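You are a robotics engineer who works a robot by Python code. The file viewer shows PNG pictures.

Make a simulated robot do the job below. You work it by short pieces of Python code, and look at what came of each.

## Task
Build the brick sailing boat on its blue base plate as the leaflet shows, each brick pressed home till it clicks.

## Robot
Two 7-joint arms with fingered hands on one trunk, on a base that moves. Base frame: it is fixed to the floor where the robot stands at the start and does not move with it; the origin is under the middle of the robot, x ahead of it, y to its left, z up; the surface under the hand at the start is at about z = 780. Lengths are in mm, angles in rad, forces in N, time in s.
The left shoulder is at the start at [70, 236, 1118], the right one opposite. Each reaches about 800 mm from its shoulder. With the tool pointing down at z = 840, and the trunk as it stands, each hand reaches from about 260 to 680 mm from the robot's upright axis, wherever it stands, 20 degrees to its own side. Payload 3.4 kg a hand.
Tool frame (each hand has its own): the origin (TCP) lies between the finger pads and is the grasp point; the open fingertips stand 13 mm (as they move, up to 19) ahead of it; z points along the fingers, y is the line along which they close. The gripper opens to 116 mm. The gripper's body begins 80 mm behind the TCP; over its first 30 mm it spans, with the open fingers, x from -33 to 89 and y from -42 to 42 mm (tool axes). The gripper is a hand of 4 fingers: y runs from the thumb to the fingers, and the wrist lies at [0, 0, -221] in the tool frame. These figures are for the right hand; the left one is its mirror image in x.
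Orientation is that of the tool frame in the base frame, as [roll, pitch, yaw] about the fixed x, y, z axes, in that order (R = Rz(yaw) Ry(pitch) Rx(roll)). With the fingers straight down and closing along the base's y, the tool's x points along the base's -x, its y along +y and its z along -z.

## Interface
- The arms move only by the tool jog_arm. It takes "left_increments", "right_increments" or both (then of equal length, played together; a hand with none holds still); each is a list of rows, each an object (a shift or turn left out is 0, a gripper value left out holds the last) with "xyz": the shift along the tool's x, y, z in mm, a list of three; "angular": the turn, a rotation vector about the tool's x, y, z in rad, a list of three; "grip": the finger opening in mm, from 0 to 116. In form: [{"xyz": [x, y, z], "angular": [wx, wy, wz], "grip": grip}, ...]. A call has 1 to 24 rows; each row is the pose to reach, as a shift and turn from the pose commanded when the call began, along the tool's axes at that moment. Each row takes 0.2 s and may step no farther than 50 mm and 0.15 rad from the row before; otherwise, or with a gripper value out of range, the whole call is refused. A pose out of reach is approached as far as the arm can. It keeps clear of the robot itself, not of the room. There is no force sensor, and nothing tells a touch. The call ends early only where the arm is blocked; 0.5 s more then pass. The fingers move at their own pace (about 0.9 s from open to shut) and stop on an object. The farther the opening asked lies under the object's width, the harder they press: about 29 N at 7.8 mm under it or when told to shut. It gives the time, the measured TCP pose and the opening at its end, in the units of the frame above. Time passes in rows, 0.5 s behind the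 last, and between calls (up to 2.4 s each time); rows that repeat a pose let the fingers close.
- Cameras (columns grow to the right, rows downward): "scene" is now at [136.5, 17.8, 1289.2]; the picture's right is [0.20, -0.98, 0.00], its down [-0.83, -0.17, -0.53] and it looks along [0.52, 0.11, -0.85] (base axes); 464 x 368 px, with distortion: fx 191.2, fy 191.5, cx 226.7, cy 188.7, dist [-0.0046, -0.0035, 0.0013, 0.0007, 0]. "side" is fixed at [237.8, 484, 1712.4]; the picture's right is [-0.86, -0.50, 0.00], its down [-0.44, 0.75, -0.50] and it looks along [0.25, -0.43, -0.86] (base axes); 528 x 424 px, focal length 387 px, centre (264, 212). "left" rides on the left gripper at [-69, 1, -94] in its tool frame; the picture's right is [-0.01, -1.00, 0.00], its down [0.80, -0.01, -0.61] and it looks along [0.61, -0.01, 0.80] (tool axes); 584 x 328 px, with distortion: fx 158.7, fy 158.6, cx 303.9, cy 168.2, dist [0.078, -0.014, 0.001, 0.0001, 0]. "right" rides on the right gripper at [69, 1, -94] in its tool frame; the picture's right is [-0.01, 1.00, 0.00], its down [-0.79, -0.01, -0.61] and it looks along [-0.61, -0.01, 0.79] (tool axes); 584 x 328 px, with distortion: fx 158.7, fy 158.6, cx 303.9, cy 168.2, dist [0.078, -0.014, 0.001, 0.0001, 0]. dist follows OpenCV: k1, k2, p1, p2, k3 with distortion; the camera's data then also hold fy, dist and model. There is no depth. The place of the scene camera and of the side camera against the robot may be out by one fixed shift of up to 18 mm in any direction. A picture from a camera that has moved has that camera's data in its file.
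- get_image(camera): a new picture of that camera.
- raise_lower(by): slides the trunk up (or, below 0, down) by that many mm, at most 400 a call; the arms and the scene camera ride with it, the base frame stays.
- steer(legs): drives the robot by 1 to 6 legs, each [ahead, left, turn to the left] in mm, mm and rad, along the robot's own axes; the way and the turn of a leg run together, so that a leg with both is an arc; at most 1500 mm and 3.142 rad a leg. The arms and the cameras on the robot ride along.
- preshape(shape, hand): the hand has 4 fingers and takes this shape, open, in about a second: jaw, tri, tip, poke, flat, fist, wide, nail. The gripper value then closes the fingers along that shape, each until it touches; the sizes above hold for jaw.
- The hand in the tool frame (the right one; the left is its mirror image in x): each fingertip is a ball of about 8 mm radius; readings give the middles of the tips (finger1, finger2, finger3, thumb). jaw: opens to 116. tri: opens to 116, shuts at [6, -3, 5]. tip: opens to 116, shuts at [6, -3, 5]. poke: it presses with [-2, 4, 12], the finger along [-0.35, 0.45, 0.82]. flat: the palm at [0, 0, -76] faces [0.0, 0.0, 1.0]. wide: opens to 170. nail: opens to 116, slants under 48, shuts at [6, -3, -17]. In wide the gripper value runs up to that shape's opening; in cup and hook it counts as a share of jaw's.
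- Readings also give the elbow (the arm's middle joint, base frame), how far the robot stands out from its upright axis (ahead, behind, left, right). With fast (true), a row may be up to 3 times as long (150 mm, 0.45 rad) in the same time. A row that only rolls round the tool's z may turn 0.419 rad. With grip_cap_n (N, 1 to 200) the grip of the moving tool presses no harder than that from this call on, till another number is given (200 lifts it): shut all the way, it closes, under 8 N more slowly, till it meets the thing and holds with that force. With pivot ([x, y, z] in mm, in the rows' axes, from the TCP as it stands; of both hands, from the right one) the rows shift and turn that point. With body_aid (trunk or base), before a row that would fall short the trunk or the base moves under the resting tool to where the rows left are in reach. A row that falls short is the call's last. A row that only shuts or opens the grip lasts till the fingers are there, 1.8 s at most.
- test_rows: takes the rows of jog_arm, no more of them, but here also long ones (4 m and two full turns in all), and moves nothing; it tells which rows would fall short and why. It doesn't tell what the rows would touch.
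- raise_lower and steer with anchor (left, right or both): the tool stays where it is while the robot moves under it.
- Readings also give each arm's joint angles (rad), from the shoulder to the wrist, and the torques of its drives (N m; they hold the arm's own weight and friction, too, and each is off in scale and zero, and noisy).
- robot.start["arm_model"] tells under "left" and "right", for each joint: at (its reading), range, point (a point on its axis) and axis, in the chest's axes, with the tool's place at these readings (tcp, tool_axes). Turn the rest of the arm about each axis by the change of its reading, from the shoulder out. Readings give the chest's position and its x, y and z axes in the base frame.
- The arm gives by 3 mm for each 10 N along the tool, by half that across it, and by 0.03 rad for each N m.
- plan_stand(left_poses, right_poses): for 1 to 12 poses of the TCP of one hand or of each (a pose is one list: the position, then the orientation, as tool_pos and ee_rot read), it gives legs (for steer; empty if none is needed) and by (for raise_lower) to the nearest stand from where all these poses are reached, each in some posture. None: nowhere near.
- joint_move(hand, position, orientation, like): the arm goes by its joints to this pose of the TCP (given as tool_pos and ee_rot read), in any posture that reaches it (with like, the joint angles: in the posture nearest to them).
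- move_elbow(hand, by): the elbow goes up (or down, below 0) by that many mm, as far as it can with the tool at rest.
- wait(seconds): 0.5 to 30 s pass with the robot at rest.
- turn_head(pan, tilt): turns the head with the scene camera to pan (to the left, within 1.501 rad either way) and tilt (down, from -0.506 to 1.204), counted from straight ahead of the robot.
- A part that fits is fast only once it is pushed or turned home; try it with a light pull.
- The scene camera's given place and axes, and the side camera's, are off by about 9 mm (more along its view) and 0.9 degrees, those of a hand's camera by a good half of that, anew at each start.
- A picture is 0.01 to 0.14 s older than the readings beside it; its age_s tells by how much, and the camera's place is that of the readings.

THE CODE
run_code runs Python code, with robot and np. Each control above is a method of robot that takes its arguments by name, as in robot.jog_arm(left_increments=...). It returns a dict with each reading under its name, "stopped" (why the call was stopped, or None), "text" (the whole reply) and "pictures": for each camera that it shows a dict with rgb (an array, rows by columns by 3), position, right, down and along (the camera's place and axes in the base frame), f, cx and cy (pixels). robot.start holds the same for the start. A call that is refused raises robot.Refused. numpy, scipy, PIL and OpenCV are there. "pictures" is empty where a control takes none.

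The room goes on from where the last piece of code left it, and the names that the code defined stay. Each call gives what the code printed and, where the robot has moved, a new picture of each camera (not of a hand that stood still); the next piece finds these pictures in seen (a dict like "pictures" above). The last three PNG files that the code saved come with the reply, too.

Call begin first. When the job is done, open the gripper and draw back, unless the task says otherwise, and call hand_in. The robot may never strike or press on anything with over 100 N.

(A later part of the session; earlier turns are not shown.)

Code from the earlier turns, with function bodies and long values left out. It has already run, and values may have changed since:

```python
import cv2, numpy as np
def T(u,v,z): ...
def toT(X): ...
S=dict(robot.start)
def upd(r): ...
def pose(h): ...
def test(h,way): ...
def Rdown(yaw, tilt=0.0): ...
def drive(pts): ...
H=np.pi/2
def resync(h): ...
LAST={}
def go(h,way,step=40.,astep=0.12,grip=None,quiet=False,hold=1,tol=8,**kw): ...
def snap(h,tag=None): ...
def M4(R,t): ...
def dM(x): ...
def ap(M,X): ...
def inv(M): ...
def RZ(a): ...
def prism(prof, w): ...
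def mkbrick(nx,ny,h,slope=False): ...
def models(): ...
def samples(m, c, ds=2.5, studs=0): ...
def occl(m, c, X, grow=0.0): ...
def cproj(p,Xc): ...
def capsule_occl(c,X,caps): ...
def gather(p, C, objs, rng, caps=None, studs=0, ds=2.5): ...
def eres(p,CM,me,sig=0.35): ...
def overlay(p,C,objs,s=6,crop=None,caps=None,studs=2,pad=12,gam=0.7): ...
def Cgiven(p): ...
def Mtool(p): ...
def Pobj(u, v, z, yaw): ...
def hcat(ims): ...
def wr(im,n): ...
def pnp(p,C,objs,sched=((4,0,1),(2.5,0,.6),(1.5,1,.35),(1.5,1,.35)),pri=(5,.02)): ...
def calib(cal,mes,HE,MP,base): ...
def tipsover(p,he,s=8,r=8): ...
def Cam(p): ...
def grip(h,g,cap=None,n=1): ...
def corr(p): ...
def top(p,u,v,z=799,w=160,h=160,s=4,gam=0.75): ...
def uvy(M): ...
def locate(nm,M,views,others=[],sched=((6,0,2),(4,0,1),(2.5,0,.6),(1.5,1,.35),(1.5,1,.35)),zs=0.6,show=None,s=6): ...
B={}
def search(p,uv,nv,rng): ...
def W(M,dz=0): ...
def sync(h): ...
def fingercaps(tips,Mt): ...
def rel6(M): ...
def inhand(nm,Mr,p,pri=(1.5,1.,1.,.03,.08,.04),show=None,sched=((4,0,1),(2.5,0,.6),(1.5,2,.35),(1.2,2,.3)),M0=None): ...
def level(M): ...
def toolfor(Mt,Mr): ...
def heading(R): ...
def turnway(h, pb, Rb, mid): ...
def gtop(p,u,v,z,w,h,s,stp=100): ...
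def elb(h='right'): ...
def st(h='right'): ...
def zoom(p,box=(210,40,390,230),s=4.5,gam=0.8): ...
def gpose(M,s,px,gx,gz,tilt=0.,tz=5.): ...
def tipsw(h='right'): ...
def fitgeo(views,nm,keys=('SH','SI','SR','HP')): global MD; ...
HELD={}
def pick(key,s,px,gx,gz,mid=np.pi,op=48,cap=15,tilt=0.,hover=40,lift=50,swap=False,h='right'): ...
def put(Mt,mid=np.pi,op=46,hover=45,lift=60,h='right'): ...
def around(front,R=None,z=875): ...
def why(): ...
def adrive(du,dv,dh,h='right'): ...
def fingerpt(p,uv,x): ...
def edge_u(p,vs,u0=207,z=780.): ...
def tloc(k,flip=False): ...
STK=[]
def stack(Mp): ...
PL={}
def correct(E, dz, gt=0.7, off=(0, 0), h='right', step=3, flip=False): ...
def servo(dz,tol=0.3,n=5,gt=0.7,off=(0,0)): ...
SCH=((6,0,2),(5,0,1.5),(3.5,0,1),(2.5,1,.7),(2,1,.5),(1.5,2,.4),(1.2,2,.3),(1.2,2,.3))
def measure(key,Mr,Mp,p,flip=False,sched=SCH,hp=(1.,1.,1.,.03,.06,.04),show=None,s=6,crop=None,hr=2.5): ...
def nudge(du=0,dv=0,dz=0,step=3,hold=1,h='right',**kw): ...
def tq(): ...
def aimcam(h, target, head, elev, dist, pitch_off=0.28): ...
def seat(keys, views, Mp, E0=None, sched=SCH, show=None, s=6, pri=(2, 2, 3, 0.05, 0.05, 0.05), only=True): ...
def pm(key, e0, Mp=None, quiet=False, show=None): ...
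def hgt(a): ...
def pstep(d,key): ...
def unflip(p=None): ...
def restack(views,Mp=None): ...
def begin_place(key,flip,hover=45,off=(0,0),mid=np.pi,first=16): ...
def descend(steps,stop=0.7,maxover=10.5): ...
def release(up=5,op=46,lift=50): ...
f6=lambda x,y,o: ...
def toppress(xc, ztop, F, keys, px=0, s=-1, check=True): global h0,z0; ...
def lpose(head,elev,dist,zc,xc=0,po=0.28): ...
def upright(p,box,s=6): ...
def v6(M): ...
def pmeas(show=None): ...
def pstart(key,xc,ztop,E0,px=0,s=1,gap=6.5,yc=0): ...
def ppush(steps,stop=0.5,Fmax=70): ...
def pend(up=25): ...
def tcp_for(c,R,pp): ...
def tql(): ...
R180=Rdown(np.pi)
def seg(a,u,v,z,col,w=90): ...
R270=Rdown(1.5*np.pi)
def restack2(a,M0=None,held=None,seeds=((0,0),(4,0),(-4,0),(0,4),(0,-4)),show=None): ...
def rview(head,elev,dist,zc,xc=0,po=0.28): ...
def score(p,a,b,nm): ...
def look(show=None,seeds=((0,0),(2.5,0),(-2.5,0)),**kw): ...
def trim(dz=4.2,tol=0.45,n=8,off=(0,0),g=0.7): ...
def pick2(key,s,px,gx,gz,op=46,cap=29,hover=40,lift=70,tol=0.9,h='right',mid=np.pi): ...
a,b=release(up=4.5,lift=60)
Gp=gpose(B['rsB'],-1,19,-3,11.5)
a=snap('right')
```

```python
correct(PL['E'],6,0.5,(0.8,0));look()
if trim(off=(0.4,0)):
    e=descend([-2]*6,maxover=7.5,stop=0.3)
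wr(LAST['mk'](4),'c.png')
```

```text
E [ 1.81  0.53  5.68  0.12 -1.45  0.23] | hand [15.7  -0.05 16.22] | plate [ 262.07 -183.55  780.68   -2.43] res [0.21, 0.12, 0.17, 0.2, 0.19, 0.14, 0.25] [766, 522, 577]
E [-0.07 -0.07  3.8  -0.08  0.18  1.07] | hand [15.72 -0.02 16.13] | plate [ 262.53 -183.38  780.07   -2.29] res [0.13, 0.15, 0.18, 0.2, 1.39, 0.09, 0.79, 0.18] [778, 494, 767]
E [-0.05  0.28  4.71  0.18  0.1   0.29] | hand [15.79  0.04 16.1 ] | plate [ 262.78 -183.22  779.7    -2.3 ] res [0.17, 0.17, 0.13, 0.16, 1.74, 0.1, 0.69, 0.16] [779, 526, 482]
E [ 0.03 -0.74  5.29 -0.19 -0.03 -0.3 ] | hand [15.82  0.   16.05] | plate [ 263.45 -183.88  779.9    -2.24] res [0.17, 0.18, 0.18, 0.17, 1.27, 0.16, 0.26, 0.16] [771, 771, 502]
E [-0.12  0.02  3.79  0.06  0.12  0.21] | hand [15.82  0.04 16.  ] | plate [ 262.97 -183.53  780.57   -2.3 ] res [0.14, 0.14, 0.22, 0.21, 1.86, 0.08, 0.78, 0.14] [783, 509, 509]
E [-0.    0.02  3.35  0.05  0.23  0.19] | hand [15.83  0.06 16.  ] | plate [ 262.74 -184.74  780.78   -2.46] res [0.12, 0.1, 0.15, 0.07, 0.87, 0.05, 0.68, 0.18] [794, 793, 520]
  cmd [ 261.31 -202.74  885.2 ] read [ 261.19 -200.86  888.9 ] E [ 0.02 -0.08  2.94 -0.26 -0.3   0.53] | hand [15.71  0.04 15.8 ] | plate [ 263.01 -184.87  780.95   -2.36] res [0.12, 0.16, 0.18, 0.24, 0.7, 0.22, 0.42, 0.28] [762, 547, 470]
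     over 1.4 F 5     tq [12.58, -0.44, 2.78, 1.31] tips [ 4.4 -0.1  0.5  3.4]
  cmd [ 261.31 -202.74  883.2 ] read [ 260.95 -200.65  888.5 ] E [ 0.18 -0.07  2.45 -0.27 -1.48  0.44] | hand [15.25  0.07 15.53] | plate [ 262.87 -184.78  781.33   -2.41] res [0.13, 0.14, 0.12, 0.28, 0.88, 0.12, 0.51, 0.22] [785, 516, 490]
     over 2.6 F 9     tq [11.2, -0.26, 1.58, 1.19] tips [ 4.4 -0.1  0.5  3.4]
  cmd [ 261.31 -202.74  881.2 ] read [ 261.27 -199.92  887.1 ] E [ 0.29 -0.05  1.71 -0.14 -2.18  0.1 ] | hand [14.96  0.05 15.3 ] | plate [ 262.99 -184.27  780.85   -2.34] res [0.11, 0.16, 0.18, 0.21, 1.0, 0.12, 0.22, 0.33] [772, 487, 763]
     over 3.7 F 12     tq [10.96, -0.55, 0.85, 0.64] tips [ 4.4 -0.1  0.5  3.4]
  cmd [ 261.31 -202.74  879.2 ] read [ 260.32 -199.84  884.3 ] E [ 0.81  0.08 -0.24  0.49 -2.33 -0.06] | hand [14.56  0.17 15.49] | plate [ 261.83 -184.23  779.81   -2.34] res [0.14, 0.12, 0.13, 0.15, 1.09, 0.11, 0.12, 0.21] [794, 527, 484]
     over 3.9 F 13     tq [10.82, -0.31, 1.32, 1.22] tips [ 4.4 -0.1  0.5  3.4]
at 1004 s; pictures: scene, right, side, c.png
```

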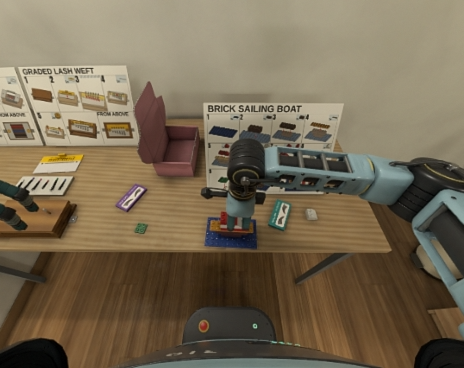

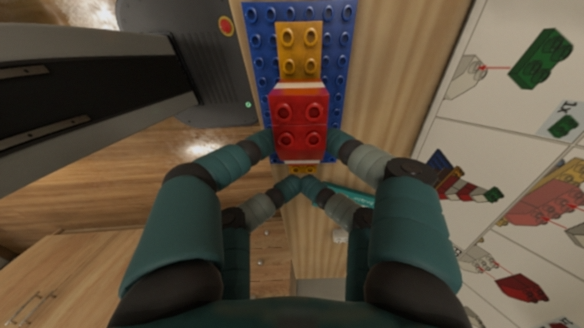

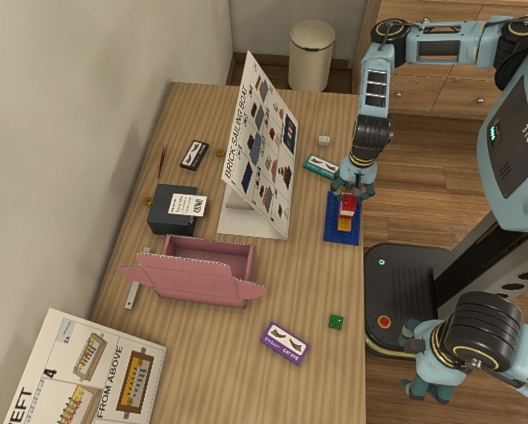

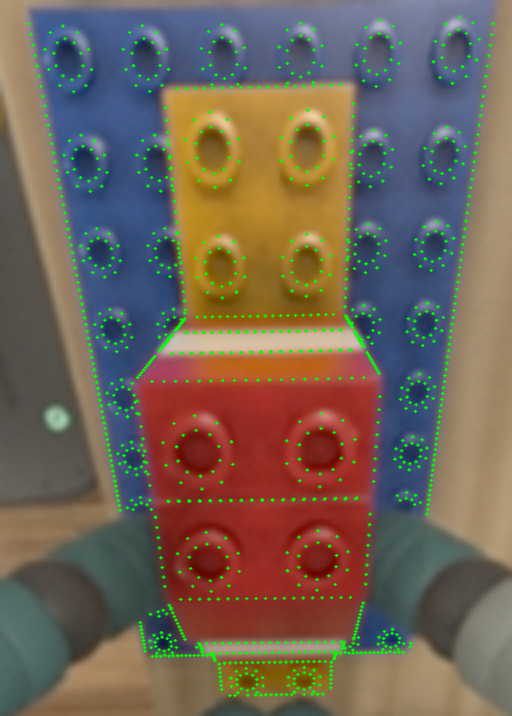

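```python
for d in (-2,-2,-1.5):
    nudge(dz=d,step=2);look();tq()
a,b=release(up=8,lift=60);STK.append('rsB')
E=seat(['rsB'],[a,b],PL['Mp'],sched=SCH[2:],show='c.png',s=4)
go('right',[(T(270,-330,950),None),(T(324,-470,890),R270)])
pick2('wsA',-1,19,-2.5,11.5)
```

```text
cmd [ 261.31 -202.74  877.2 ] read [ 260.14 -200.52  884.3 ] E [ 0.51 -0.02 -0.83  0.15 -1.4  -0.33] | hand [15.16  0.13 15.24] | plate [ 261.9  -184.55  780.66   -2.36] res [0.08, 0.14, 0.13, 0.2, 1.04, 0.13, 0.17, 0.22] [812, 813, 470]
     tq [9.33, -0.03, 0.82, 1.27] tips [ 4.4 -0.1  0.5  4.7]
  cmd [ 261.31 -202.74  875.2 ] read [ 259.91 -200.53  883.8 ] E [ 0.75 -0.04 -0.88  0.11 -1.99 -0.2 ] | hand [14.92  0.25 14.91] | plate [ 261.91 -184.68  780.55   -2.38] res [0.11, 0.14, 0.11, 0.2, 1.3, 0.09, 0.19, 0.2] [794, 491, 489]
     tq [7.82, -0.08, -0.2, 0.32] tips [ 4.4 -0.1  0.5  3.8]
  cmd [ 261.31 -202.74  873.7 ] read [ 261.5  -200.89  882.9 ] E [ 0.65  0.03 -0.81  0.35 -2.03 -0.41] | hand [14.99  0.46 14.53] | plate [ 263.71 -184.93  780.03   -2.43] res [0.11, 0.12, 0.16, 0.17, 1.21, 0.1, 0.07, 0.26] [788, 514, 473]
     tq [6.9, 0.22, -1.05, 0.35] tips [ 4.4 -0.1  0.5  3.8]
  cmd [ 261.31 -202.74  881.7 ] read [ 261.44 -201.29  884.  ] 
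grip 46.5 [[18.8, 31.1, 4.1], [-19.4, 29.7, 3.7], [-19.2, -29.7, 4.6], [19.2, -32.7, 4.1]]
  cmd [ 261.31 -202.74  895.7 ] read [ 261.21 -199.78  897.8 ] 
  cmd [ 261.31 -202.74  941.7 ] read [ 261.5  -200.89  945.2 ] 
seat rsB [ 0.4   0.06 -0.43  0.29 -1.6  -0.31]
  res [[0.17, 0.15, 0.11, 0.19, 1.36, 0.14, 0.25, 0.25], [0.16, 0.18, 0.17, 0.26, 0.17, 0.09, 0.03, 0.15]]
  plate [ 262.96 -185.42  780.67   -2.66]
right at [ 322.9  -468.31  891.3 ] err [-1.1   1.69  1.3 ] mrad [ 6.  8. -1.] open 47.1
right at [ 326.13 -468.39  837.2 ] err [-0.12  3.17  0.64] mrad [ 4.  8. -3.] open 47.1
sl [ 325.81 -455.23  779.97   -0.3 ] med res [0.19] dv [-0.  -0.   0.2]
right at [ 324.97 -468.55  798.6 ] err [-0.75  3.18  1.63] mrad [2. 6. 5.] open 47.1
inhand [13.48  1.23 18.44] change [-0.2   0.28  0.21] [ 0.08 -1.11  0.18] res 0.11
inhand [16.14  0.15 16.87] change [-0.24  0.37  0.94] [ 0.05 -0.69  0.23] res 0.11
grip 24.7 [[19.4, 21.3, 4.5], [-18.8, 4.8, -0.9], [-19.1, -5.1, -1.3], [19.0, -19.2, 2.9]]
right at [ 326.27 -473.13  867.  ] err [-0.42  1.02  1.58] mrad [ 5.  3. -4.] open 23.5
inhand [16.45  0.32 16.53] change [-0.3   0.17  0.35] [-0.5   0.85  0.04] res 0.15
[[19.4, 21.3, 4.5], [-19.2, 6.1, -0.9], [-18.9, -5.9, 0.5], [19.6, -20.1, 4.4]] [ 0.05  0.32 -0.03 -0.18 -0.14 -0.04]
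tcp [ 326.27 -473.13  867.  ] elbow [  87.25 -660.4  1128.7 ] q [1.189, 1.141, -1.391, 1.885, -1.768, 1.457, -2.388] chest z 1176.8
at 1020 s; pictures: scene, right, side, c.png, b.png
```

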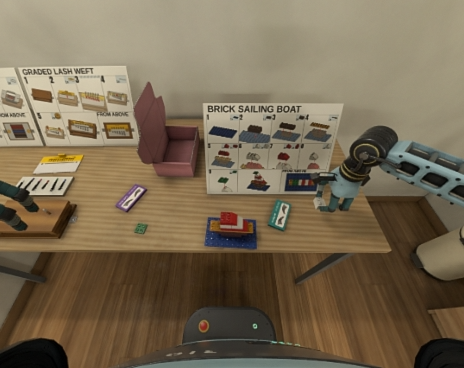

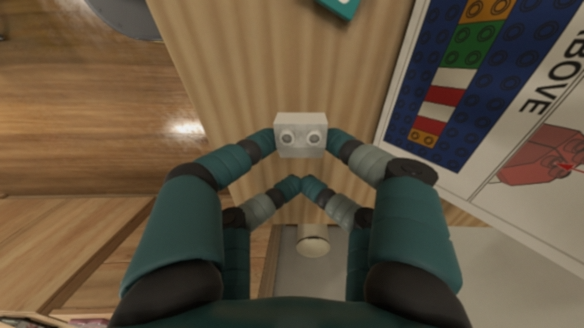

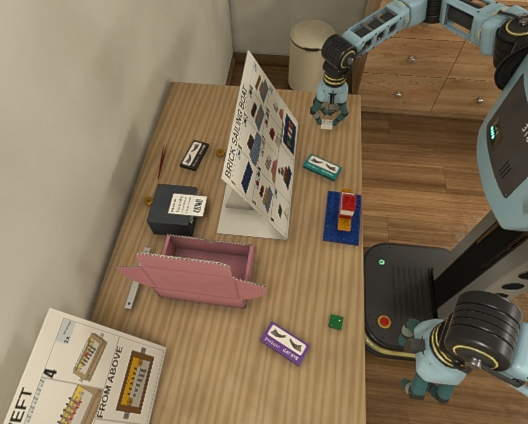

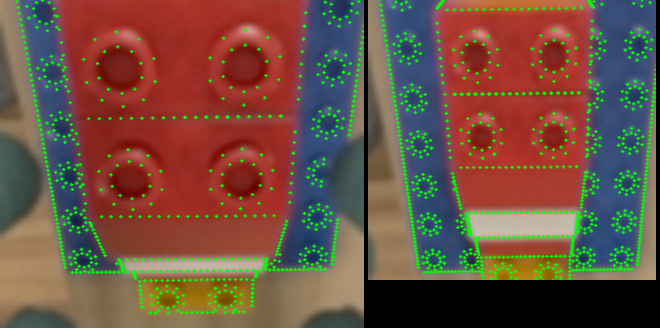

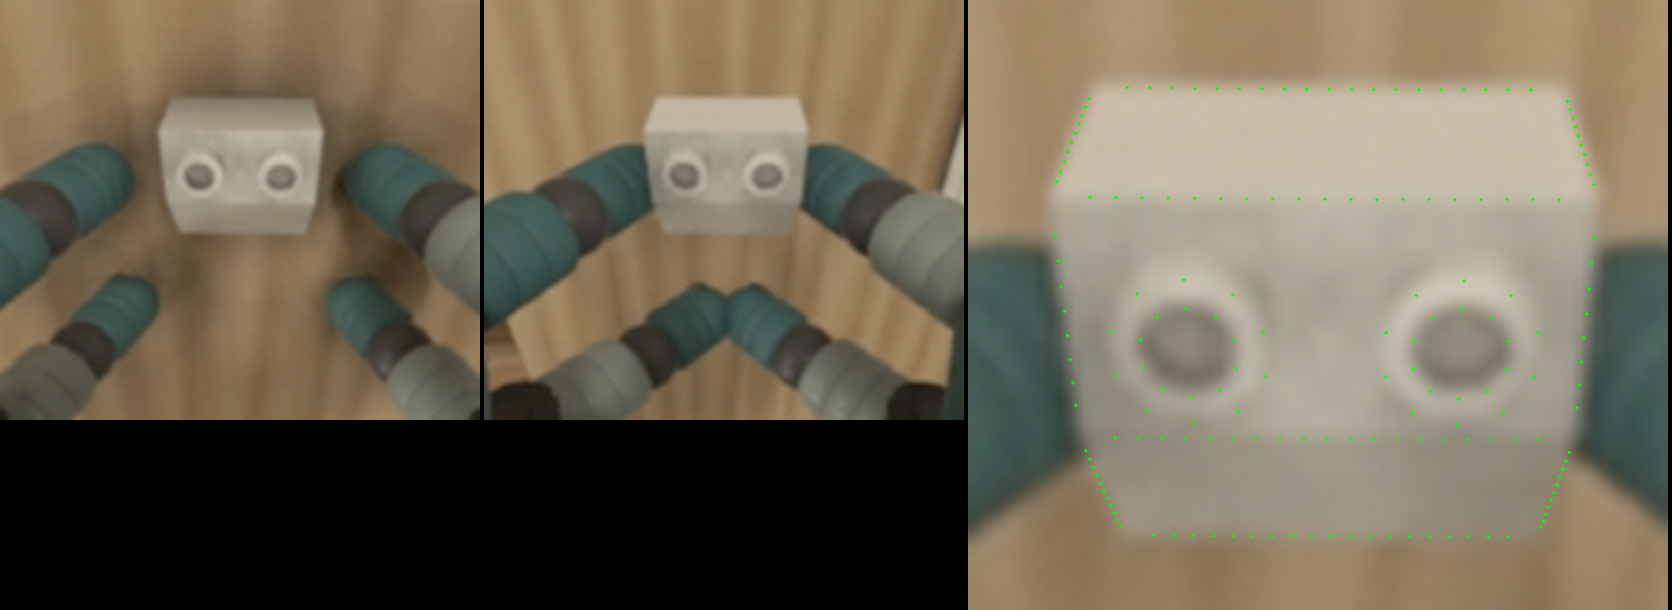

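```python
PL['Mp']=LAST['Mp'].copy();PL['Mp'][2,3]=780
go('right',[(T(290,-470,900),None)])
resync('left');st('left')
for hd,el,di in ((-0.5,0.12,180),(-0.6,0.2,180),(-0.8,0.15,180)):
    w=lpose(hd,el,di,92,0);print(hd,toT(w[0]))
    wayL=[(T(240,30,1000),Rdown(np.pi-0.5,-0.2)),(T(215,-80,970),w[1]),w];print(test('left',wayL)[:400])
```

```text
right at [ 288.85 -469.82  902.  ] err [-1.15  0.18  2.  ] mrad [ 5.  3. -4.] open 23.0
tcp [ 180.23  231.84 1049.5 ] elbow [ -97.87  317.88 1184.5 ] q [1.62, 1.841, -1.272, 2.227, 1.778, -1.847, -1.166] chest z 1176.8
-0.5 [ 206.18 -153.25  920.5 ]
left hand would fall short: row 2, 3 (row 2: joint 4 at its end (1 is at the shoulder); short by 106.0 mm and 0.89 rad; the last pose is in reach with the trunk moved by 50.0 mm; with body_aid the robot looks for a place from which the rows are in reach)
left fingertips at the last pose, as now bent (base frame): [[244.0, -94.0, 902.0], [259.0, -95.0, 937.0], [265.0, -29.0, 937.0], [249.0, -28.0, 
-0.6 [ 213.04 -150.05  925.56]
left hand would fall short: row 2, 3 (row 2: joint 4 at its end (1 is at the shoulder); short by 104.0 mm and 0.803 rad; the last pose is in reach with the trunk moved by 50.0 mm; with body_aid the robot looks for a place from which the rows are in reach)
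left fingertips at the last pose, as now bent (base frame): [[244.0, -87.0, 907.0], [261.0, -90.0, 941.0], [274.0, -26.0, 941.0], [256.0, -22.0,
-0.8 [ 219.25 -138.97  922.43]
left hand would fall short: row 2, 3 (row 2: joint 4 at its end (1 is at the shoulder); short by 104.0 mm and 0.89 rad; the last pose is in reach with the trunk moved by 50.0 mm; with body_aid the robot looks for a place from which the rows are in reach)
left fingertips at the last pose, as now bent (base frame): [[240.0, -72.0, 904.0], [255.0, -78.0, 938.0], [280.0, -17.0, 938.0], [265.0, -11.0,
at 1021 s; pictures: scene, right, side
```

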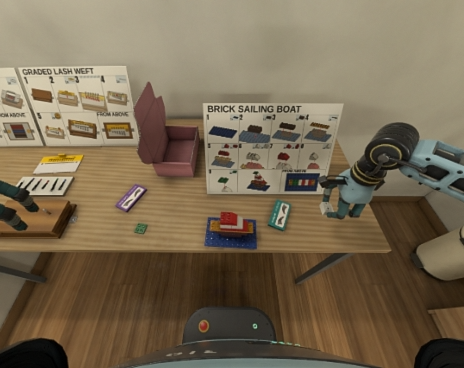

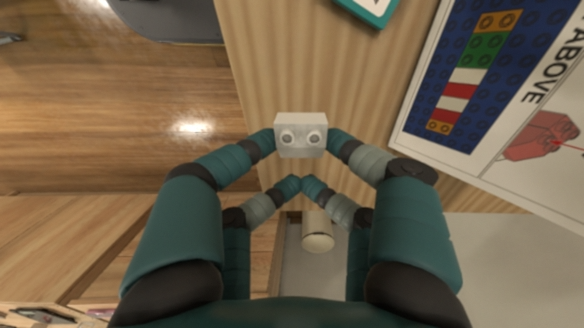

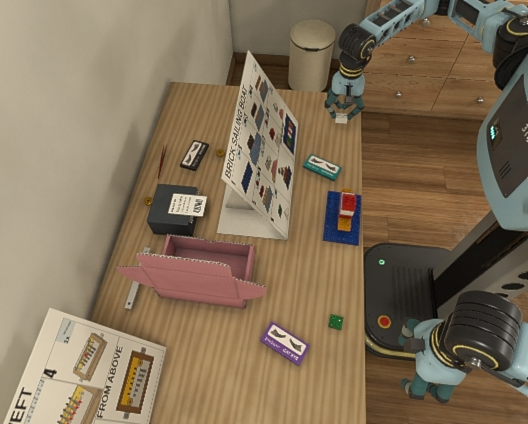

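```python
go('right',[(T(270,-560,930),None)])
drive([(-122,-40,0)]);resync('right');resync('left')
w=lpose(-0.7,0.13,180,92,0);print(toT(w[0]))
wayL=[(T(250,80,1000),Rdown(np.pi-0.5,-0.2)),(T(225,-70,965),w[1]),w];t=test('left',wayL);print(t[:400])
if t.startswith('every'):
    go('left',wayL)
    l4=snap('left');restack2(l4,seeds=((0,0),(3,0),(-3,0)));E=seat(['wsB','r12','rsB'],[l4],PL['Mp'],sched=SCH[2:],show='c.png',s=6)
    wr(upright(l4,(240,60,370,170),8),'b.png')
```

```text
right at [ 271.07 -557.73  930.7 ] err [1.07 2.27 0.7 ] mrad [-1.  3. -2.] open 23.0
base [-125.51  -37.7     0.01]
[ 214.07 -142.93  921.15]
left hand would fall short: row 2, 3 (row 2: joint 4 at its end (1 is at the shoulder); short by 112.0 mm and 0.698 rad; another posture of the arm reaches the last pose; with body_aid the robot looks for a place from which the rows are in reach)
left fingertips at the last pose, as now bent (base frame): [[241.0, -77.0, 902.0], [255.0, -82.0, 936.0], [274.0, -18.0, 936.0], [259.0, -14.0, 902.0]]
at 1026 s; pictures: scene, right, left, side
```

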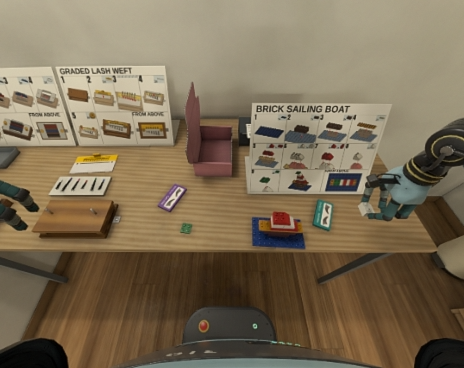

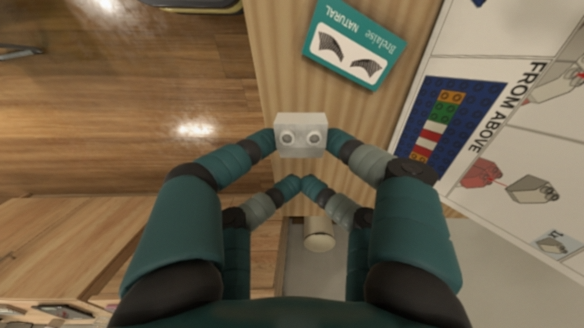

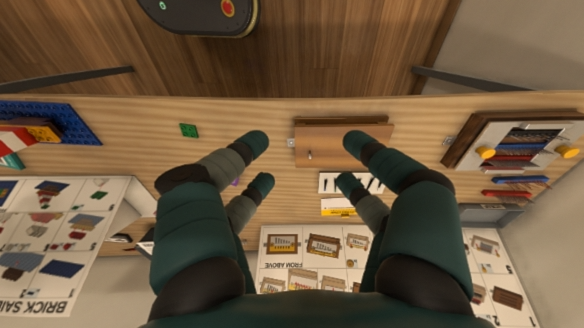

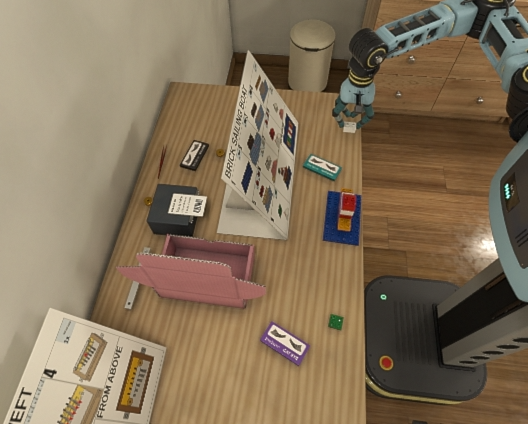

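```python
upd(robot.raise_lower(by=70));resync('right');resync('left');st('left');st()
wayL=[(T(270,60,1000),Rdown(np.pi-0.5,-0.2)),(T(235,-100,965),w[1]),w];t=test('left',wayL);print(t[:400])
if t.startswith('every'):
    go('left',wayL)
    l4=snap('left');restack2(l4,seeds=((0,0),(3,0),(-3,0)));E=seat(['wsB','r12','rsB'],[l4],PL['Mp'],sched=SCH[2:],show='c.png',s=6)
    wr(upright(l4,(240,60,370,170),8),'b.png')
```

```text
tcp [ 178.6   377.03 1120.7 ] elbow [-100.28  466.56 1252.9 ] q [1.609, 1.841, -1.264, 2.225, 1.778, -1.845, -1.168] chest z 1247.2
tcp [ 268.79 -411.28  998.1 ] elbow [  -3.84 -546.5  1236.6 ] q [1.234, 1.511, -1.307, 2.063, -1.621, 1.518, -2.576] chest z 1247.2
every row is in reach
left fingertips at the last pose, as now bent (base frame): [[240.0, -77.0, 901.0], [254.0, -82.0, 936.0], [273.0, -18.0, 936.0], [258.0, -14.0, 902.0]]
left at [ 214.3  -140.18  919.9 ] err [ 0.23  2.75 -1.25] mrad [ 0.  2. -2.] open 50.3
  seed 0 0 [ 261.31 -185.01  779.54   -2.65] 730.0
  seed 3 0 [ 261.28 -185.01  779.53   -2.63] 725.0
  seed -3 0 [ 261.31 -185.01  779.55   -2.65] 733.0
seat wsB [ 0.52  0.63 -0.    0.21 -0.1   1.61]
seat r12 [-0.95 -1.86  0.28  0.34  0.23 -0.71]
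seat rsB [ 0.01 -0.54 -0.3  -1.32  0.52  0.74]
  res [[0.08, 0.14, 0.17, 0.29, 0.38, 0.25, 0.14, 0.13, 0.1, 0.25, 0.11]]
  plate [ 261.45 -185.03  779.54   -2.66]
at 1034 s; pictures: scene, right, left, side, c.png, b.png
```

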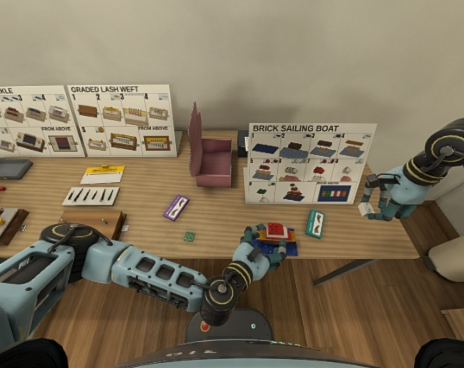

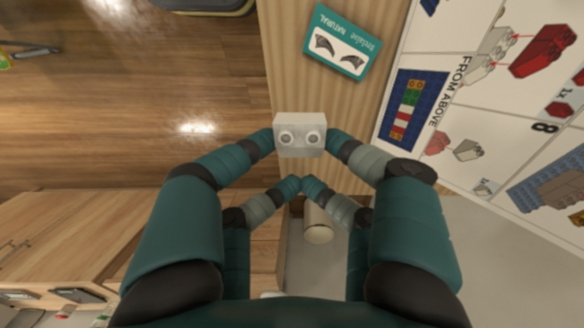

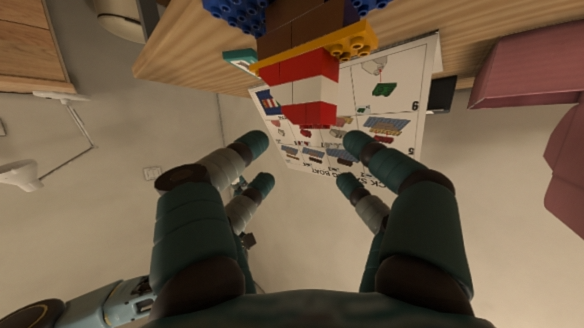

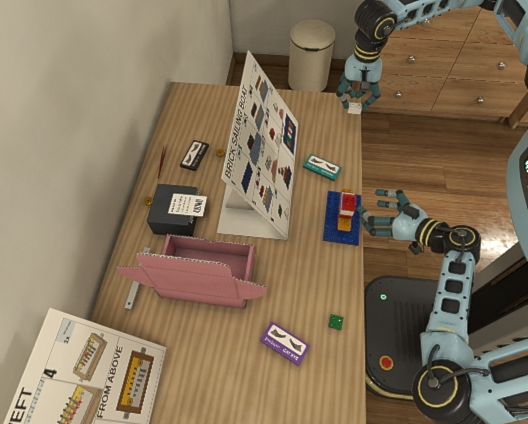

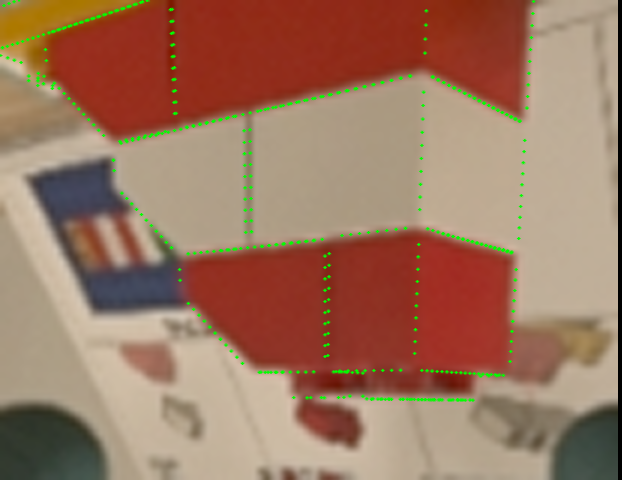

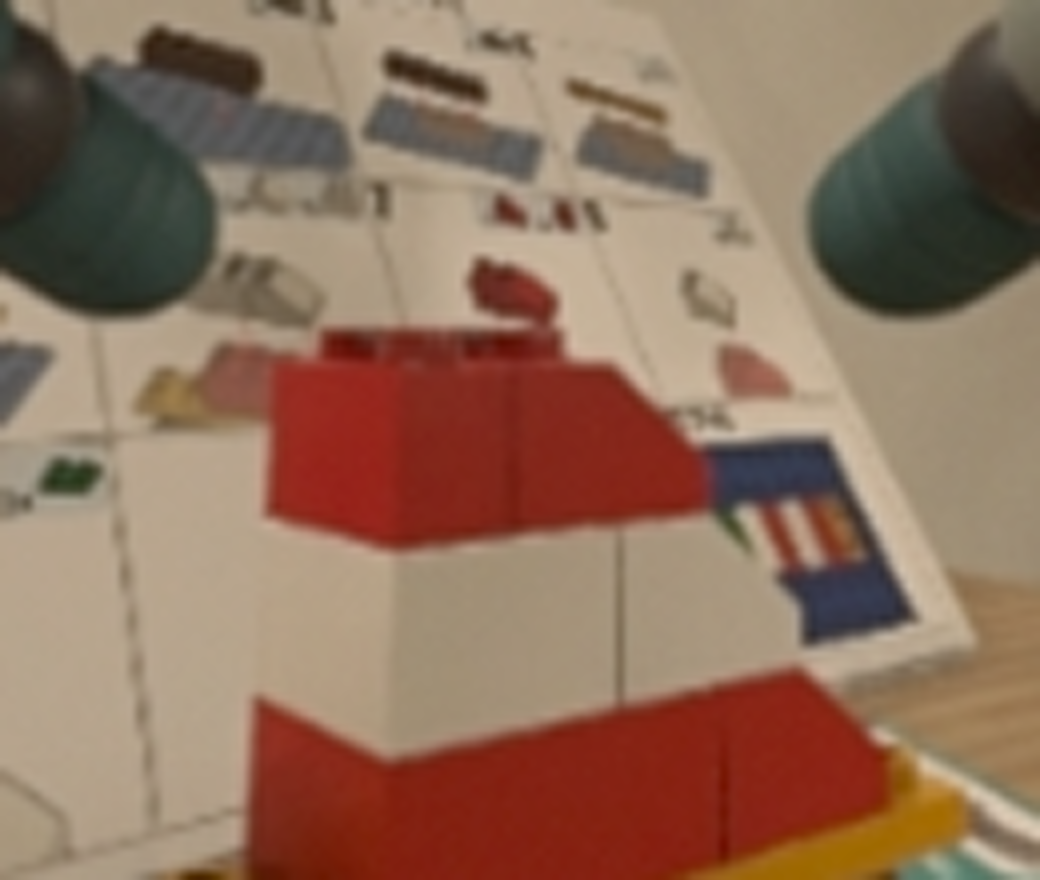

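```python
go('left',[wayL[1],wayL[0],(T(175,380,1100),Rdown(np.pi))])
go('right',[(T(262,-300,975),None),(T(262,-185,975),R270)],step=35)
a=snap('right');HELD['right']=('wsA',inhand('sl',HELD['right'][1],a))
restack2(a,None,HELD['right'],seeds=((0,0),(3,0),(-3,0)))
begin_place('wsA',False,hover=40)
servo(7,tol=0.7,n=2,off=(0.3,0));wr(LAST['mk'](4),'c.png');tq()
```

```text
left at [ 174.93  380.89 1099.  ] err [-0.07  0.89 -1.  ] mrad [ 4. -3.  2.] open 50.3
right at [ 262.87 -182.98  974.9 ] err [ 0.87  2.02 -0.1 ] mrad [ 2. -6. -1.] open 22.9
inhand [16.29  0.1  16.82] change [ 0.16 -0.22 -0.29] [ 0.87 -0.61 -0.14] res 0.12
  seed 0 0 [ 262.81 -184.55  779.62   -2.76] 540.0
  seed 3 0 [ 262.69 -187.54  780.24   -2.69] 368.0
  seed -3 0 [ 262.8  -184.55  779.64   -2.77] 541.0
right at [ 263.05 -183.06  944.9 ] err [ 0.32  1.78 -0.72] mrad [ 1. -3.  0.] open 22.9
right at [ 263.95 -186.81  922.6 ] err [ 1.21 -1.97  0.98] mrad [ 1. -1.  0.] open 22.9
E [ 0.73  1.63 17.53  0.35 -0.88  0.19] | hand [16.29  0.13 16.83] | plate [ 263.33 -185.44  779.4    -2.66] res [0.12, 0.13, 0.15, 0.17, 0.14, 0.15] [823, 818, 462]
tcp [ 263.95 -186.81  922.6 ] elbow [ 133.74 -464.9  1165.1 ] q [1.138, 0.862, -1.438, 2.096, -1.913, 1.539, -1.869] chest z 1243.9
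E [-0.4  -0.4   6.7   0.07 -0.3  -0.24] | hand [16.31  0.12 16.81] | plate [ 263.21 -186.39  780.41   -2.6 ] res [0.1, 0.13, 0.12, 0.1, 1.28, 0.06, 0.14, 0.13] [810, 808, 518]
E [ 0.06 -0.73  7.45 -0.03  0.63  0.35] | hand [16.34  0.11 16.83] | plate [ 262.87 -184.9   780.09   -2.62] res [0.09, 0.13, 0.15, 0.16, 0.87, 0.11, 0.22, 0.19] [856, 410, 855]
     tq [12.05, 1.03, 3.25, 1.94] tips [ 4.5 -0.9  0.5  4.2]
at 1046 s; pictures: scene, right, left, side, c.png
```

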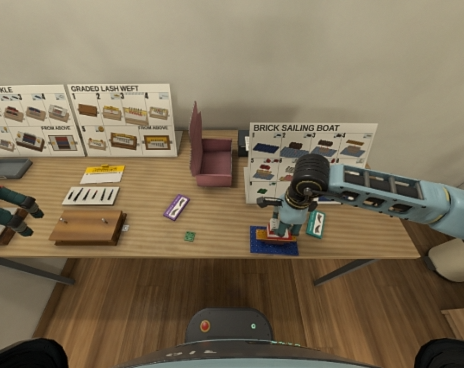

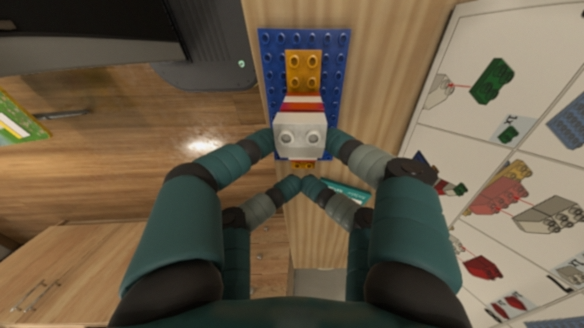

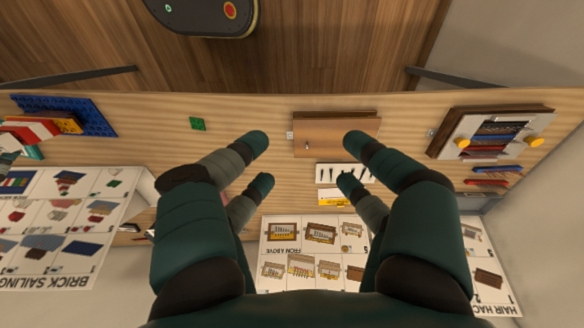

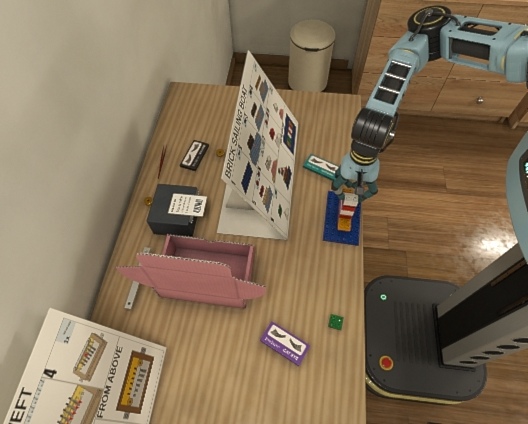

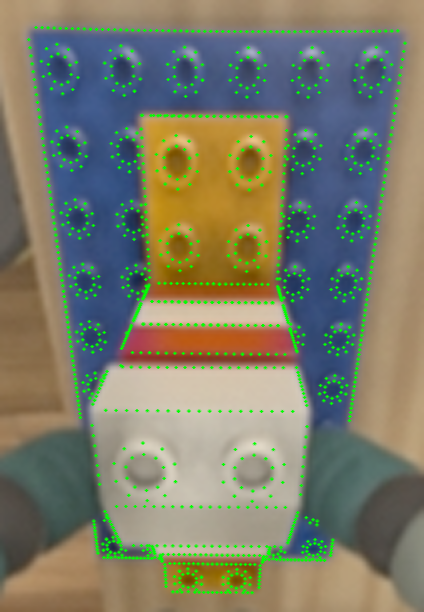

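```python
if trim(off=(0.25,0)):
    e=descend([-2]*6,maxover=6.5,stop=0.3)
wr(LAST['mk'](4),'c.png')
```

```text
E [ 0.81  0.44  4.62 -0.13 -0.08 -0.22] | hand [16.34  0.11 16.77] | plate [ 262.72 -186.12  780.01   -2.61] res [0.11, 0.14, 0.14, 0.08, 1.22, 0.05, 0.03, 0.14] [846, 847, 568]
E [ 0.66 -0.28  4.02  0.08 -0.93 -0.14] | hand [16.27  0.14 16.67] | plate [ 263.85 -185.92  781.49   -2.6 ] res [0.13, 0.13, 0.22, 0.21, 1.67, 0.15, 0.25, 0.15, 0.2] [842, 839, 842]
E [ 0.43 -0.52  3.76 -0.02 -0.19 -0.22] | hand [16.29  0.14 16.77] | plate [ 263.9  -185.76  781.55   -2.56] res [0.12, 0.17, 0.17, 0.07, 0.9, 0.06, 0.02, 0.15, 0.42] [815, 812, 811]
E [ 0.25  0.14  4.8  -0.13  0.75  0.35] | hand [16.31  0.13 16.78] | plate [ 263.   -184.14  779.19   -2.64] res [0.13, 0.15, 0.18, 0.22, 1.11, 0.15, 0.04, 0.14, 0.48] [828, 390, 832]
  cmd [ 262.41 -184.72  906.07] read [ 262.42 -186.81  909.3 ] E [ 0.09  0.02  3.13 -0.21  1.27  0.26] | hand [16.39  0.11 16.92] | plate [ 262.97 -185.8   780.79   -2.64] res [0.15, 0.1, 0.16, 0.11, 0.74, 0.08, 0.05, 0.2, 0.12] [843, 843, 523]
     over 0.5 F 2     tq [11.94, 0.34, 3.45, 2.1] tips [ 4.5 -0.9  0.5  4.2]
  cmd [ 262.41 -184.72  904.07] read [ 262.74 -185.31  907.  ] E [ 0.13 -0.12  2.71 -0.39  0.72  0.38] | hand [16.31 -0.02 16.35] | plate [ 263.49 -184.45  779.54   -2.58] res [0.11, 0.15, 0.15, 0.31, 1.8, 0.19, 0.22, 0.3, 0.24] [857, 374, 855]
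     over 1.5 F 5     tq [10.91, 1.2, 2.51, 1.87] tips [ 4.5 -0.9  0.5  4.2]
  cmd [ 262.41 -184.72  902.07] read [ 262.51 -185.33  906.5 ] E [ 0.14 -0.04  2.56 -0.69 -0.04  0.42] | hand [16.24  0.29 15.95] | plate [ 263.2  -184.78  779.59   -2.59] res [0.11, 0.14, 0.15, 0.15, 1.26, 0.21, 0.09, 0.33, 0.34] [844, 844, 845]
     over 2.9 F 10     tq [9.73, 0.85, 2.1, 1.26] tips [ 4.5 -0.9  0.5  4.2]
  cmd [ 262.41 -184.72  900.07] read [ 262.83 -186.12  905.2 ] E [ 0.22 -0.09  1.98 -0.83 -1.01  0.24] | hand [15.92  0.26 15.69] | plate [ 263.54 -185.66  779.15   -2.55] res [0.11, 0.12, 0.14, 0.21, 1.8, 0.12, 0.16, 0.26, 0.12] [850, 849, 553]
     over 4.1 F 14     tq [9.0, 0.7, 1.37, 0.72] tips [ 4.5 -0.9  0.5  3.8]
  cmd [ 262.41 -184.72  898.07] read [ 262.79 -185.45  904.4 ] E [ 0.28 -0.09 -0.3  -0.87 -1.13  0.37] | hand [15.92  0.15 15.58] | plate [ 263.39 -185.03  780.74   -2.61] res [0.11, 0.12, 0.15, 0.16, 1.78, 0.09, 0.05, 0.1, 0.23] [888, 380, 887]
     over 3.7 F 12     tq [8.69, 1.38, 0.85, 0.89] tips [ 4.5 -0.9  0.5  4.1]
at 1052 s; pictures: scene, right, side, c.png
```

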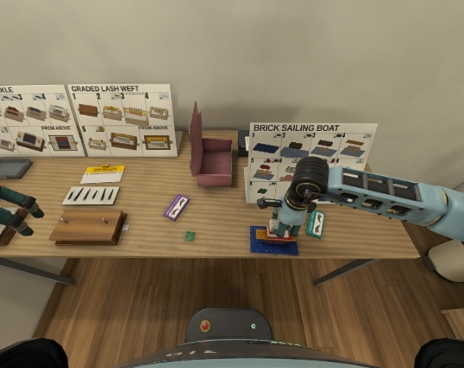

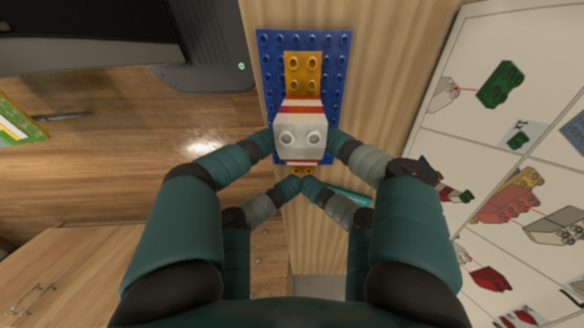

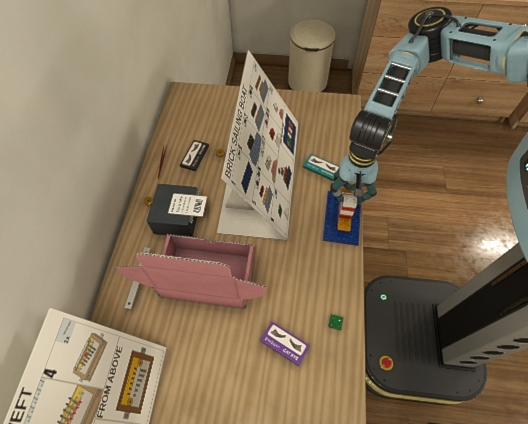

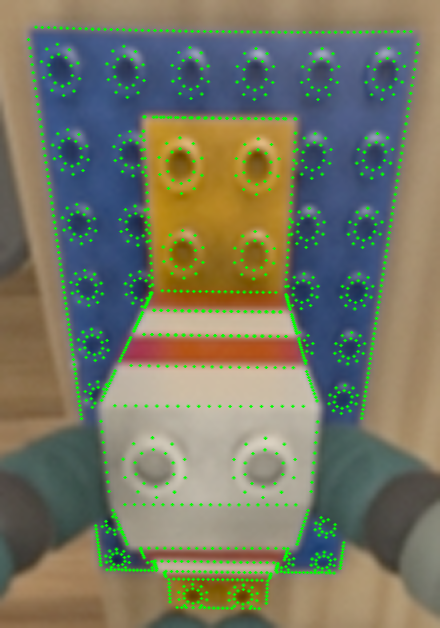

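```python
for d in (-2,-2):
    nudge(dz=d,step=2);look();tq()
a,b=release(up=7,lift=60);STK.append('wsA')
E=seat(['wsA'],[a,b],PL['Mp'],sched=SCH[2:],show='c.png',s=4);PL['Mp']=LAST['Mp'].copy();PL['Mp'][2,3]=780
go('right',[(T(250,-330,1000),Rdown(np.pi))])
go('left',[(T(260,200,950),R180),(T(290,104,835),R180)],grip=50)
a=snap('left');u_,v_,an=seg(a,273,105,786,'g')
B['gr']=locate('p2',Pobj(u_,v_,780,an%H),[a],sched=SCH[3:],show='d.png')
```

```text
cmd [ 262.41 -184.72  896.07] read [ 262.47 -186.18  902.  ] E [ 0.42  0.01 -0.68  0.29 -0.3  -0.22] | hand [15.85  0.19 15.24] | plate [ 263.18 -185.68  779.1    -2.56] res [0.14, 0.12, 0.19, 0.1, 1.43, 0.11, 0.24, 0.16, 0.13] [840, 839, 589]
     tq [7.4, 0.6, 0.53, 0.65] tips [ 4.5 -0.9  0.5  4.1]
  cmd [ 262.41 -184.72  894.07] read [ 262.46 -185.96  901.5 ] E [ 0.35 -0.02 -0.75 -0.07 -0.94  0.29] | hand [15.69  0.1  14.79] | plate [ 262.93 -185.76  779.16   -2.63] res [0.11, 0.14, 0.21, 0.22, 1.73, 0.15, 0.08, 0.23, 0.27] [864, 434, 861]
     tq [5.81, 0.73, -0.48, 0.25] tips [ 4.5 -0.9  0.5  3.7]
  cmd [ 262.41 -184.72  901.07] read [ 262.84 -185.58  904.5 ] 
grip 46.6 [[18.7, 32.2, 3.7], [-19.2, 30.5, 3.6], [-19.1, -29.8, 3.9], [18.0, -30.8, 4.0]]
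  cmd [ 262.41 -184.72  915.07] read [ 261.7 -185.2  917.7] 
  cmd [ 262.41 -184.72  961.07] read [ 262.36 -186.46  964.2 ] 
seat wsA [-0.03  0.01 -0.06  0.03  0.08  0.14]
  res [[0.14, 0.13, 0.14, 0.22, 1.65, 0.13, 0.07, 0.2, 0.25], [0.11, 0.15, 0.09, 0.16, 0.08, 0.11, 0.05, 0.09, 0.15]]
  plate [ 263.47 -186.48  780.11   -2.63]
right at [ 249.89 -331.26 1002.3 ] err [-0.11 -1.26  2.3 ] mrad [-1. -1. -0.] open 46.6
left at [286.86 104.96 836.7 ] err [-3.14  0.96  1.7 ] mrad [-1.  2.  3.] open 50.3
seg 271.2 105.8 31.8 33.2 -8.2
p2 [271.6  105.62 780.46  81.46] med res [0.21] dv [-0.   -0.   -0.46]
at 1064 s; pictures: scene, right, left, side, c.png, d.png
```

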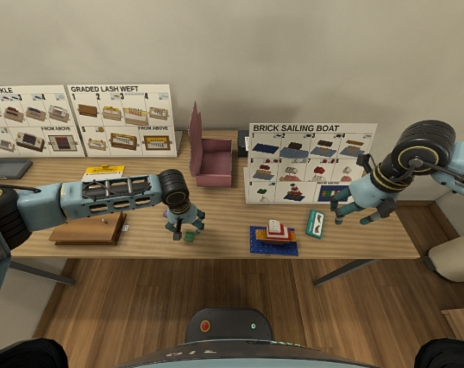

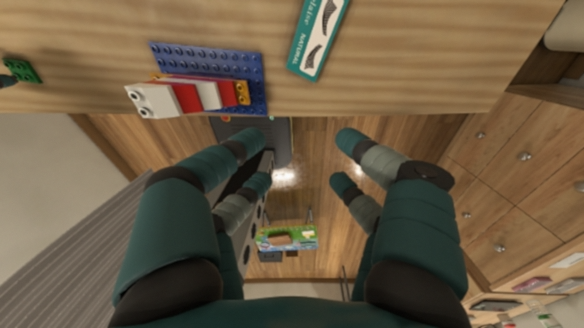

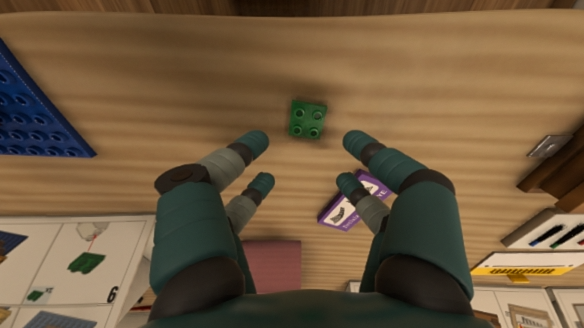

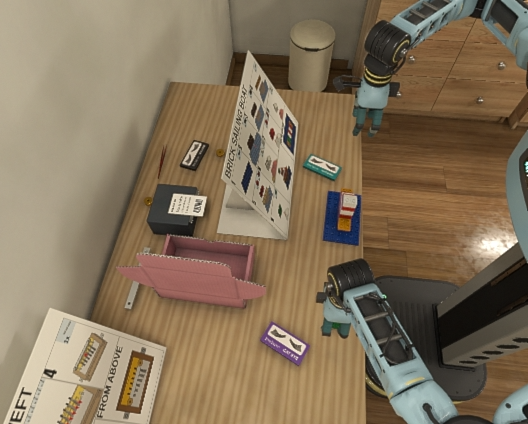

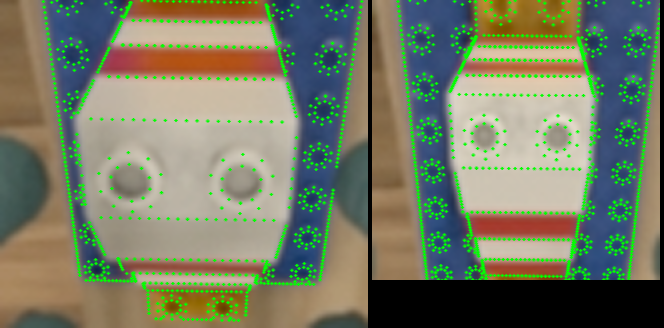

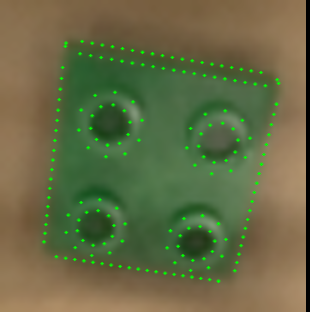

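```python
Rp=Rdown(np.pi,-0.08)
grip('left',6,cap=10);upd(robot.wait(seconds=0.5))
tp=np.array(S['left_fingertips']);pp=tp[tp[:,0]<0].mean(0);print(tp,pp)
go('left',[(tcp_for(T(305,105.6,815),Rp,pp),Rp)],step=12)
go('left',[(tcp_for(T(305,105.6,793),Rp,pp),Rp)],step=6)
def gmeas(h='left',show=None):
    a=snap(h);t=uvy(B['gr']);u_,v_,an=seg(a,t[0],t[1],786,'g')
    an=(an+np.pi/4)%H-np.pi/4+H
    B['gr']=locate('p2',Pobj(u_,v_,780,an),[a],sched=SCH[3:],zs=1.0,show=show);return a
a=gmeas(show='c.png');tq_=S['left_joint torques'][:4];print(tq_,toT(pose('left')[0]+pose('left')[1]@pp))
```

```text
grip 5.9 [[-19.5, 11.4, 5.0], [18.5, 9.4, 5.2], [19.4, -11.5, 5.0], [-19.4, -11.4, 4.5]]
[[-19.5  11.4   5. ]
 [ 19.2  10.5   5. ]
 [ 19.4 -11.5   5. ]
 [-19.4 -11.4   4.5]] [-19.45   0.     4.75]
left at [322.11 106.72 820.3 ] err [-1.9   1.12 -0.99] mrad [1. 1. 4.] open 6.4
left at [322.87 105.96 798.5 ] err [-1.14  0.36 -0.79] mrad [ 1. -1.  4.] open 6.4
seg 273.1 105.6 32.2 32.7 -8.4
p2 [272.94 105.33 779.68  81.32] med res [0.25] dv [-0.   -0.    0.11]
[11.28, 2.16, 5.68, 2.16] [303.87 105.88 792.19]
at 1069 s; pictures: scene, left, side, c.png
```

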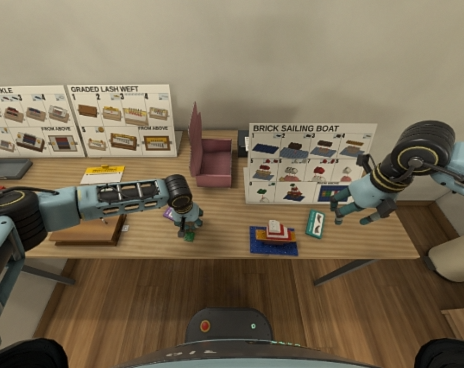

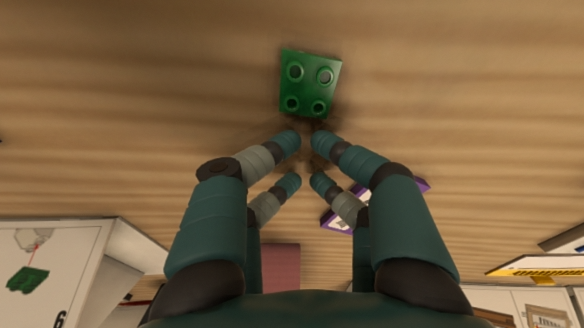

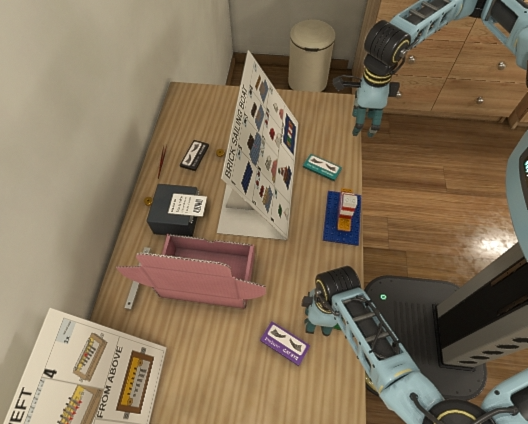

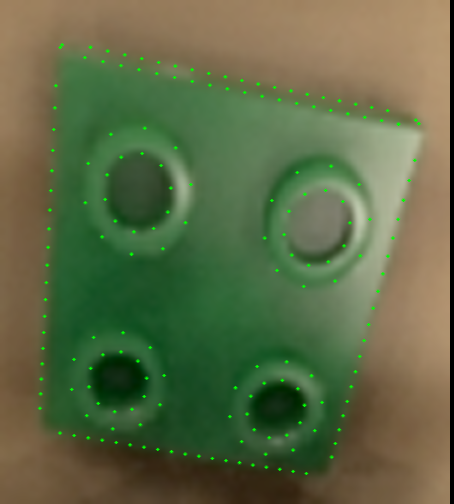

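```python
nudge(dz=-1.5,h='left');print()
nudge(du=-20,step=3,h='left');print();B['gr']=Pobj(261,105.5,780,H);a=gmeas()
nudge(du=-25,step=4,h='left');print();B['gr']=Pobj(236,105.5,780,H);a=gmeas(show='c.png')
print(edge_u(a,[50,65,80,130,145,160]),toT(pose('left')[0]+pose('left')[1]@pp))
wr(top(a,225,105,780,120,90,7),'b.png')
```

```text
cmd [324.01 105.6  797.79] read [323.35 106.84 796.  ] 
  cmd [304.01 105.6  797.79] read [303.88 105.83 796.4 ] 
seg 275.1 105.5 50.4 57.9 -1.0
p2 [274.56 104.07 780.11  90.67] med res [0.4] dv [ 0.   -0.   -0.04]
  cmd [279.01 105.6  797.79] read [278.   106.37 796.7 ] 
seg 249.3 106.2 50.6 57.9 -1.0
p2 [248.89 104.46 780.03  90.49] med res [0.29] dv [-0.    0.   -0.01]
[195.8 203.6 203.4 202.4 202.2 202. ] [258.99 106.29 790.43]
at 1074 s; pictures: scene, left, side, c.png, b.png
```

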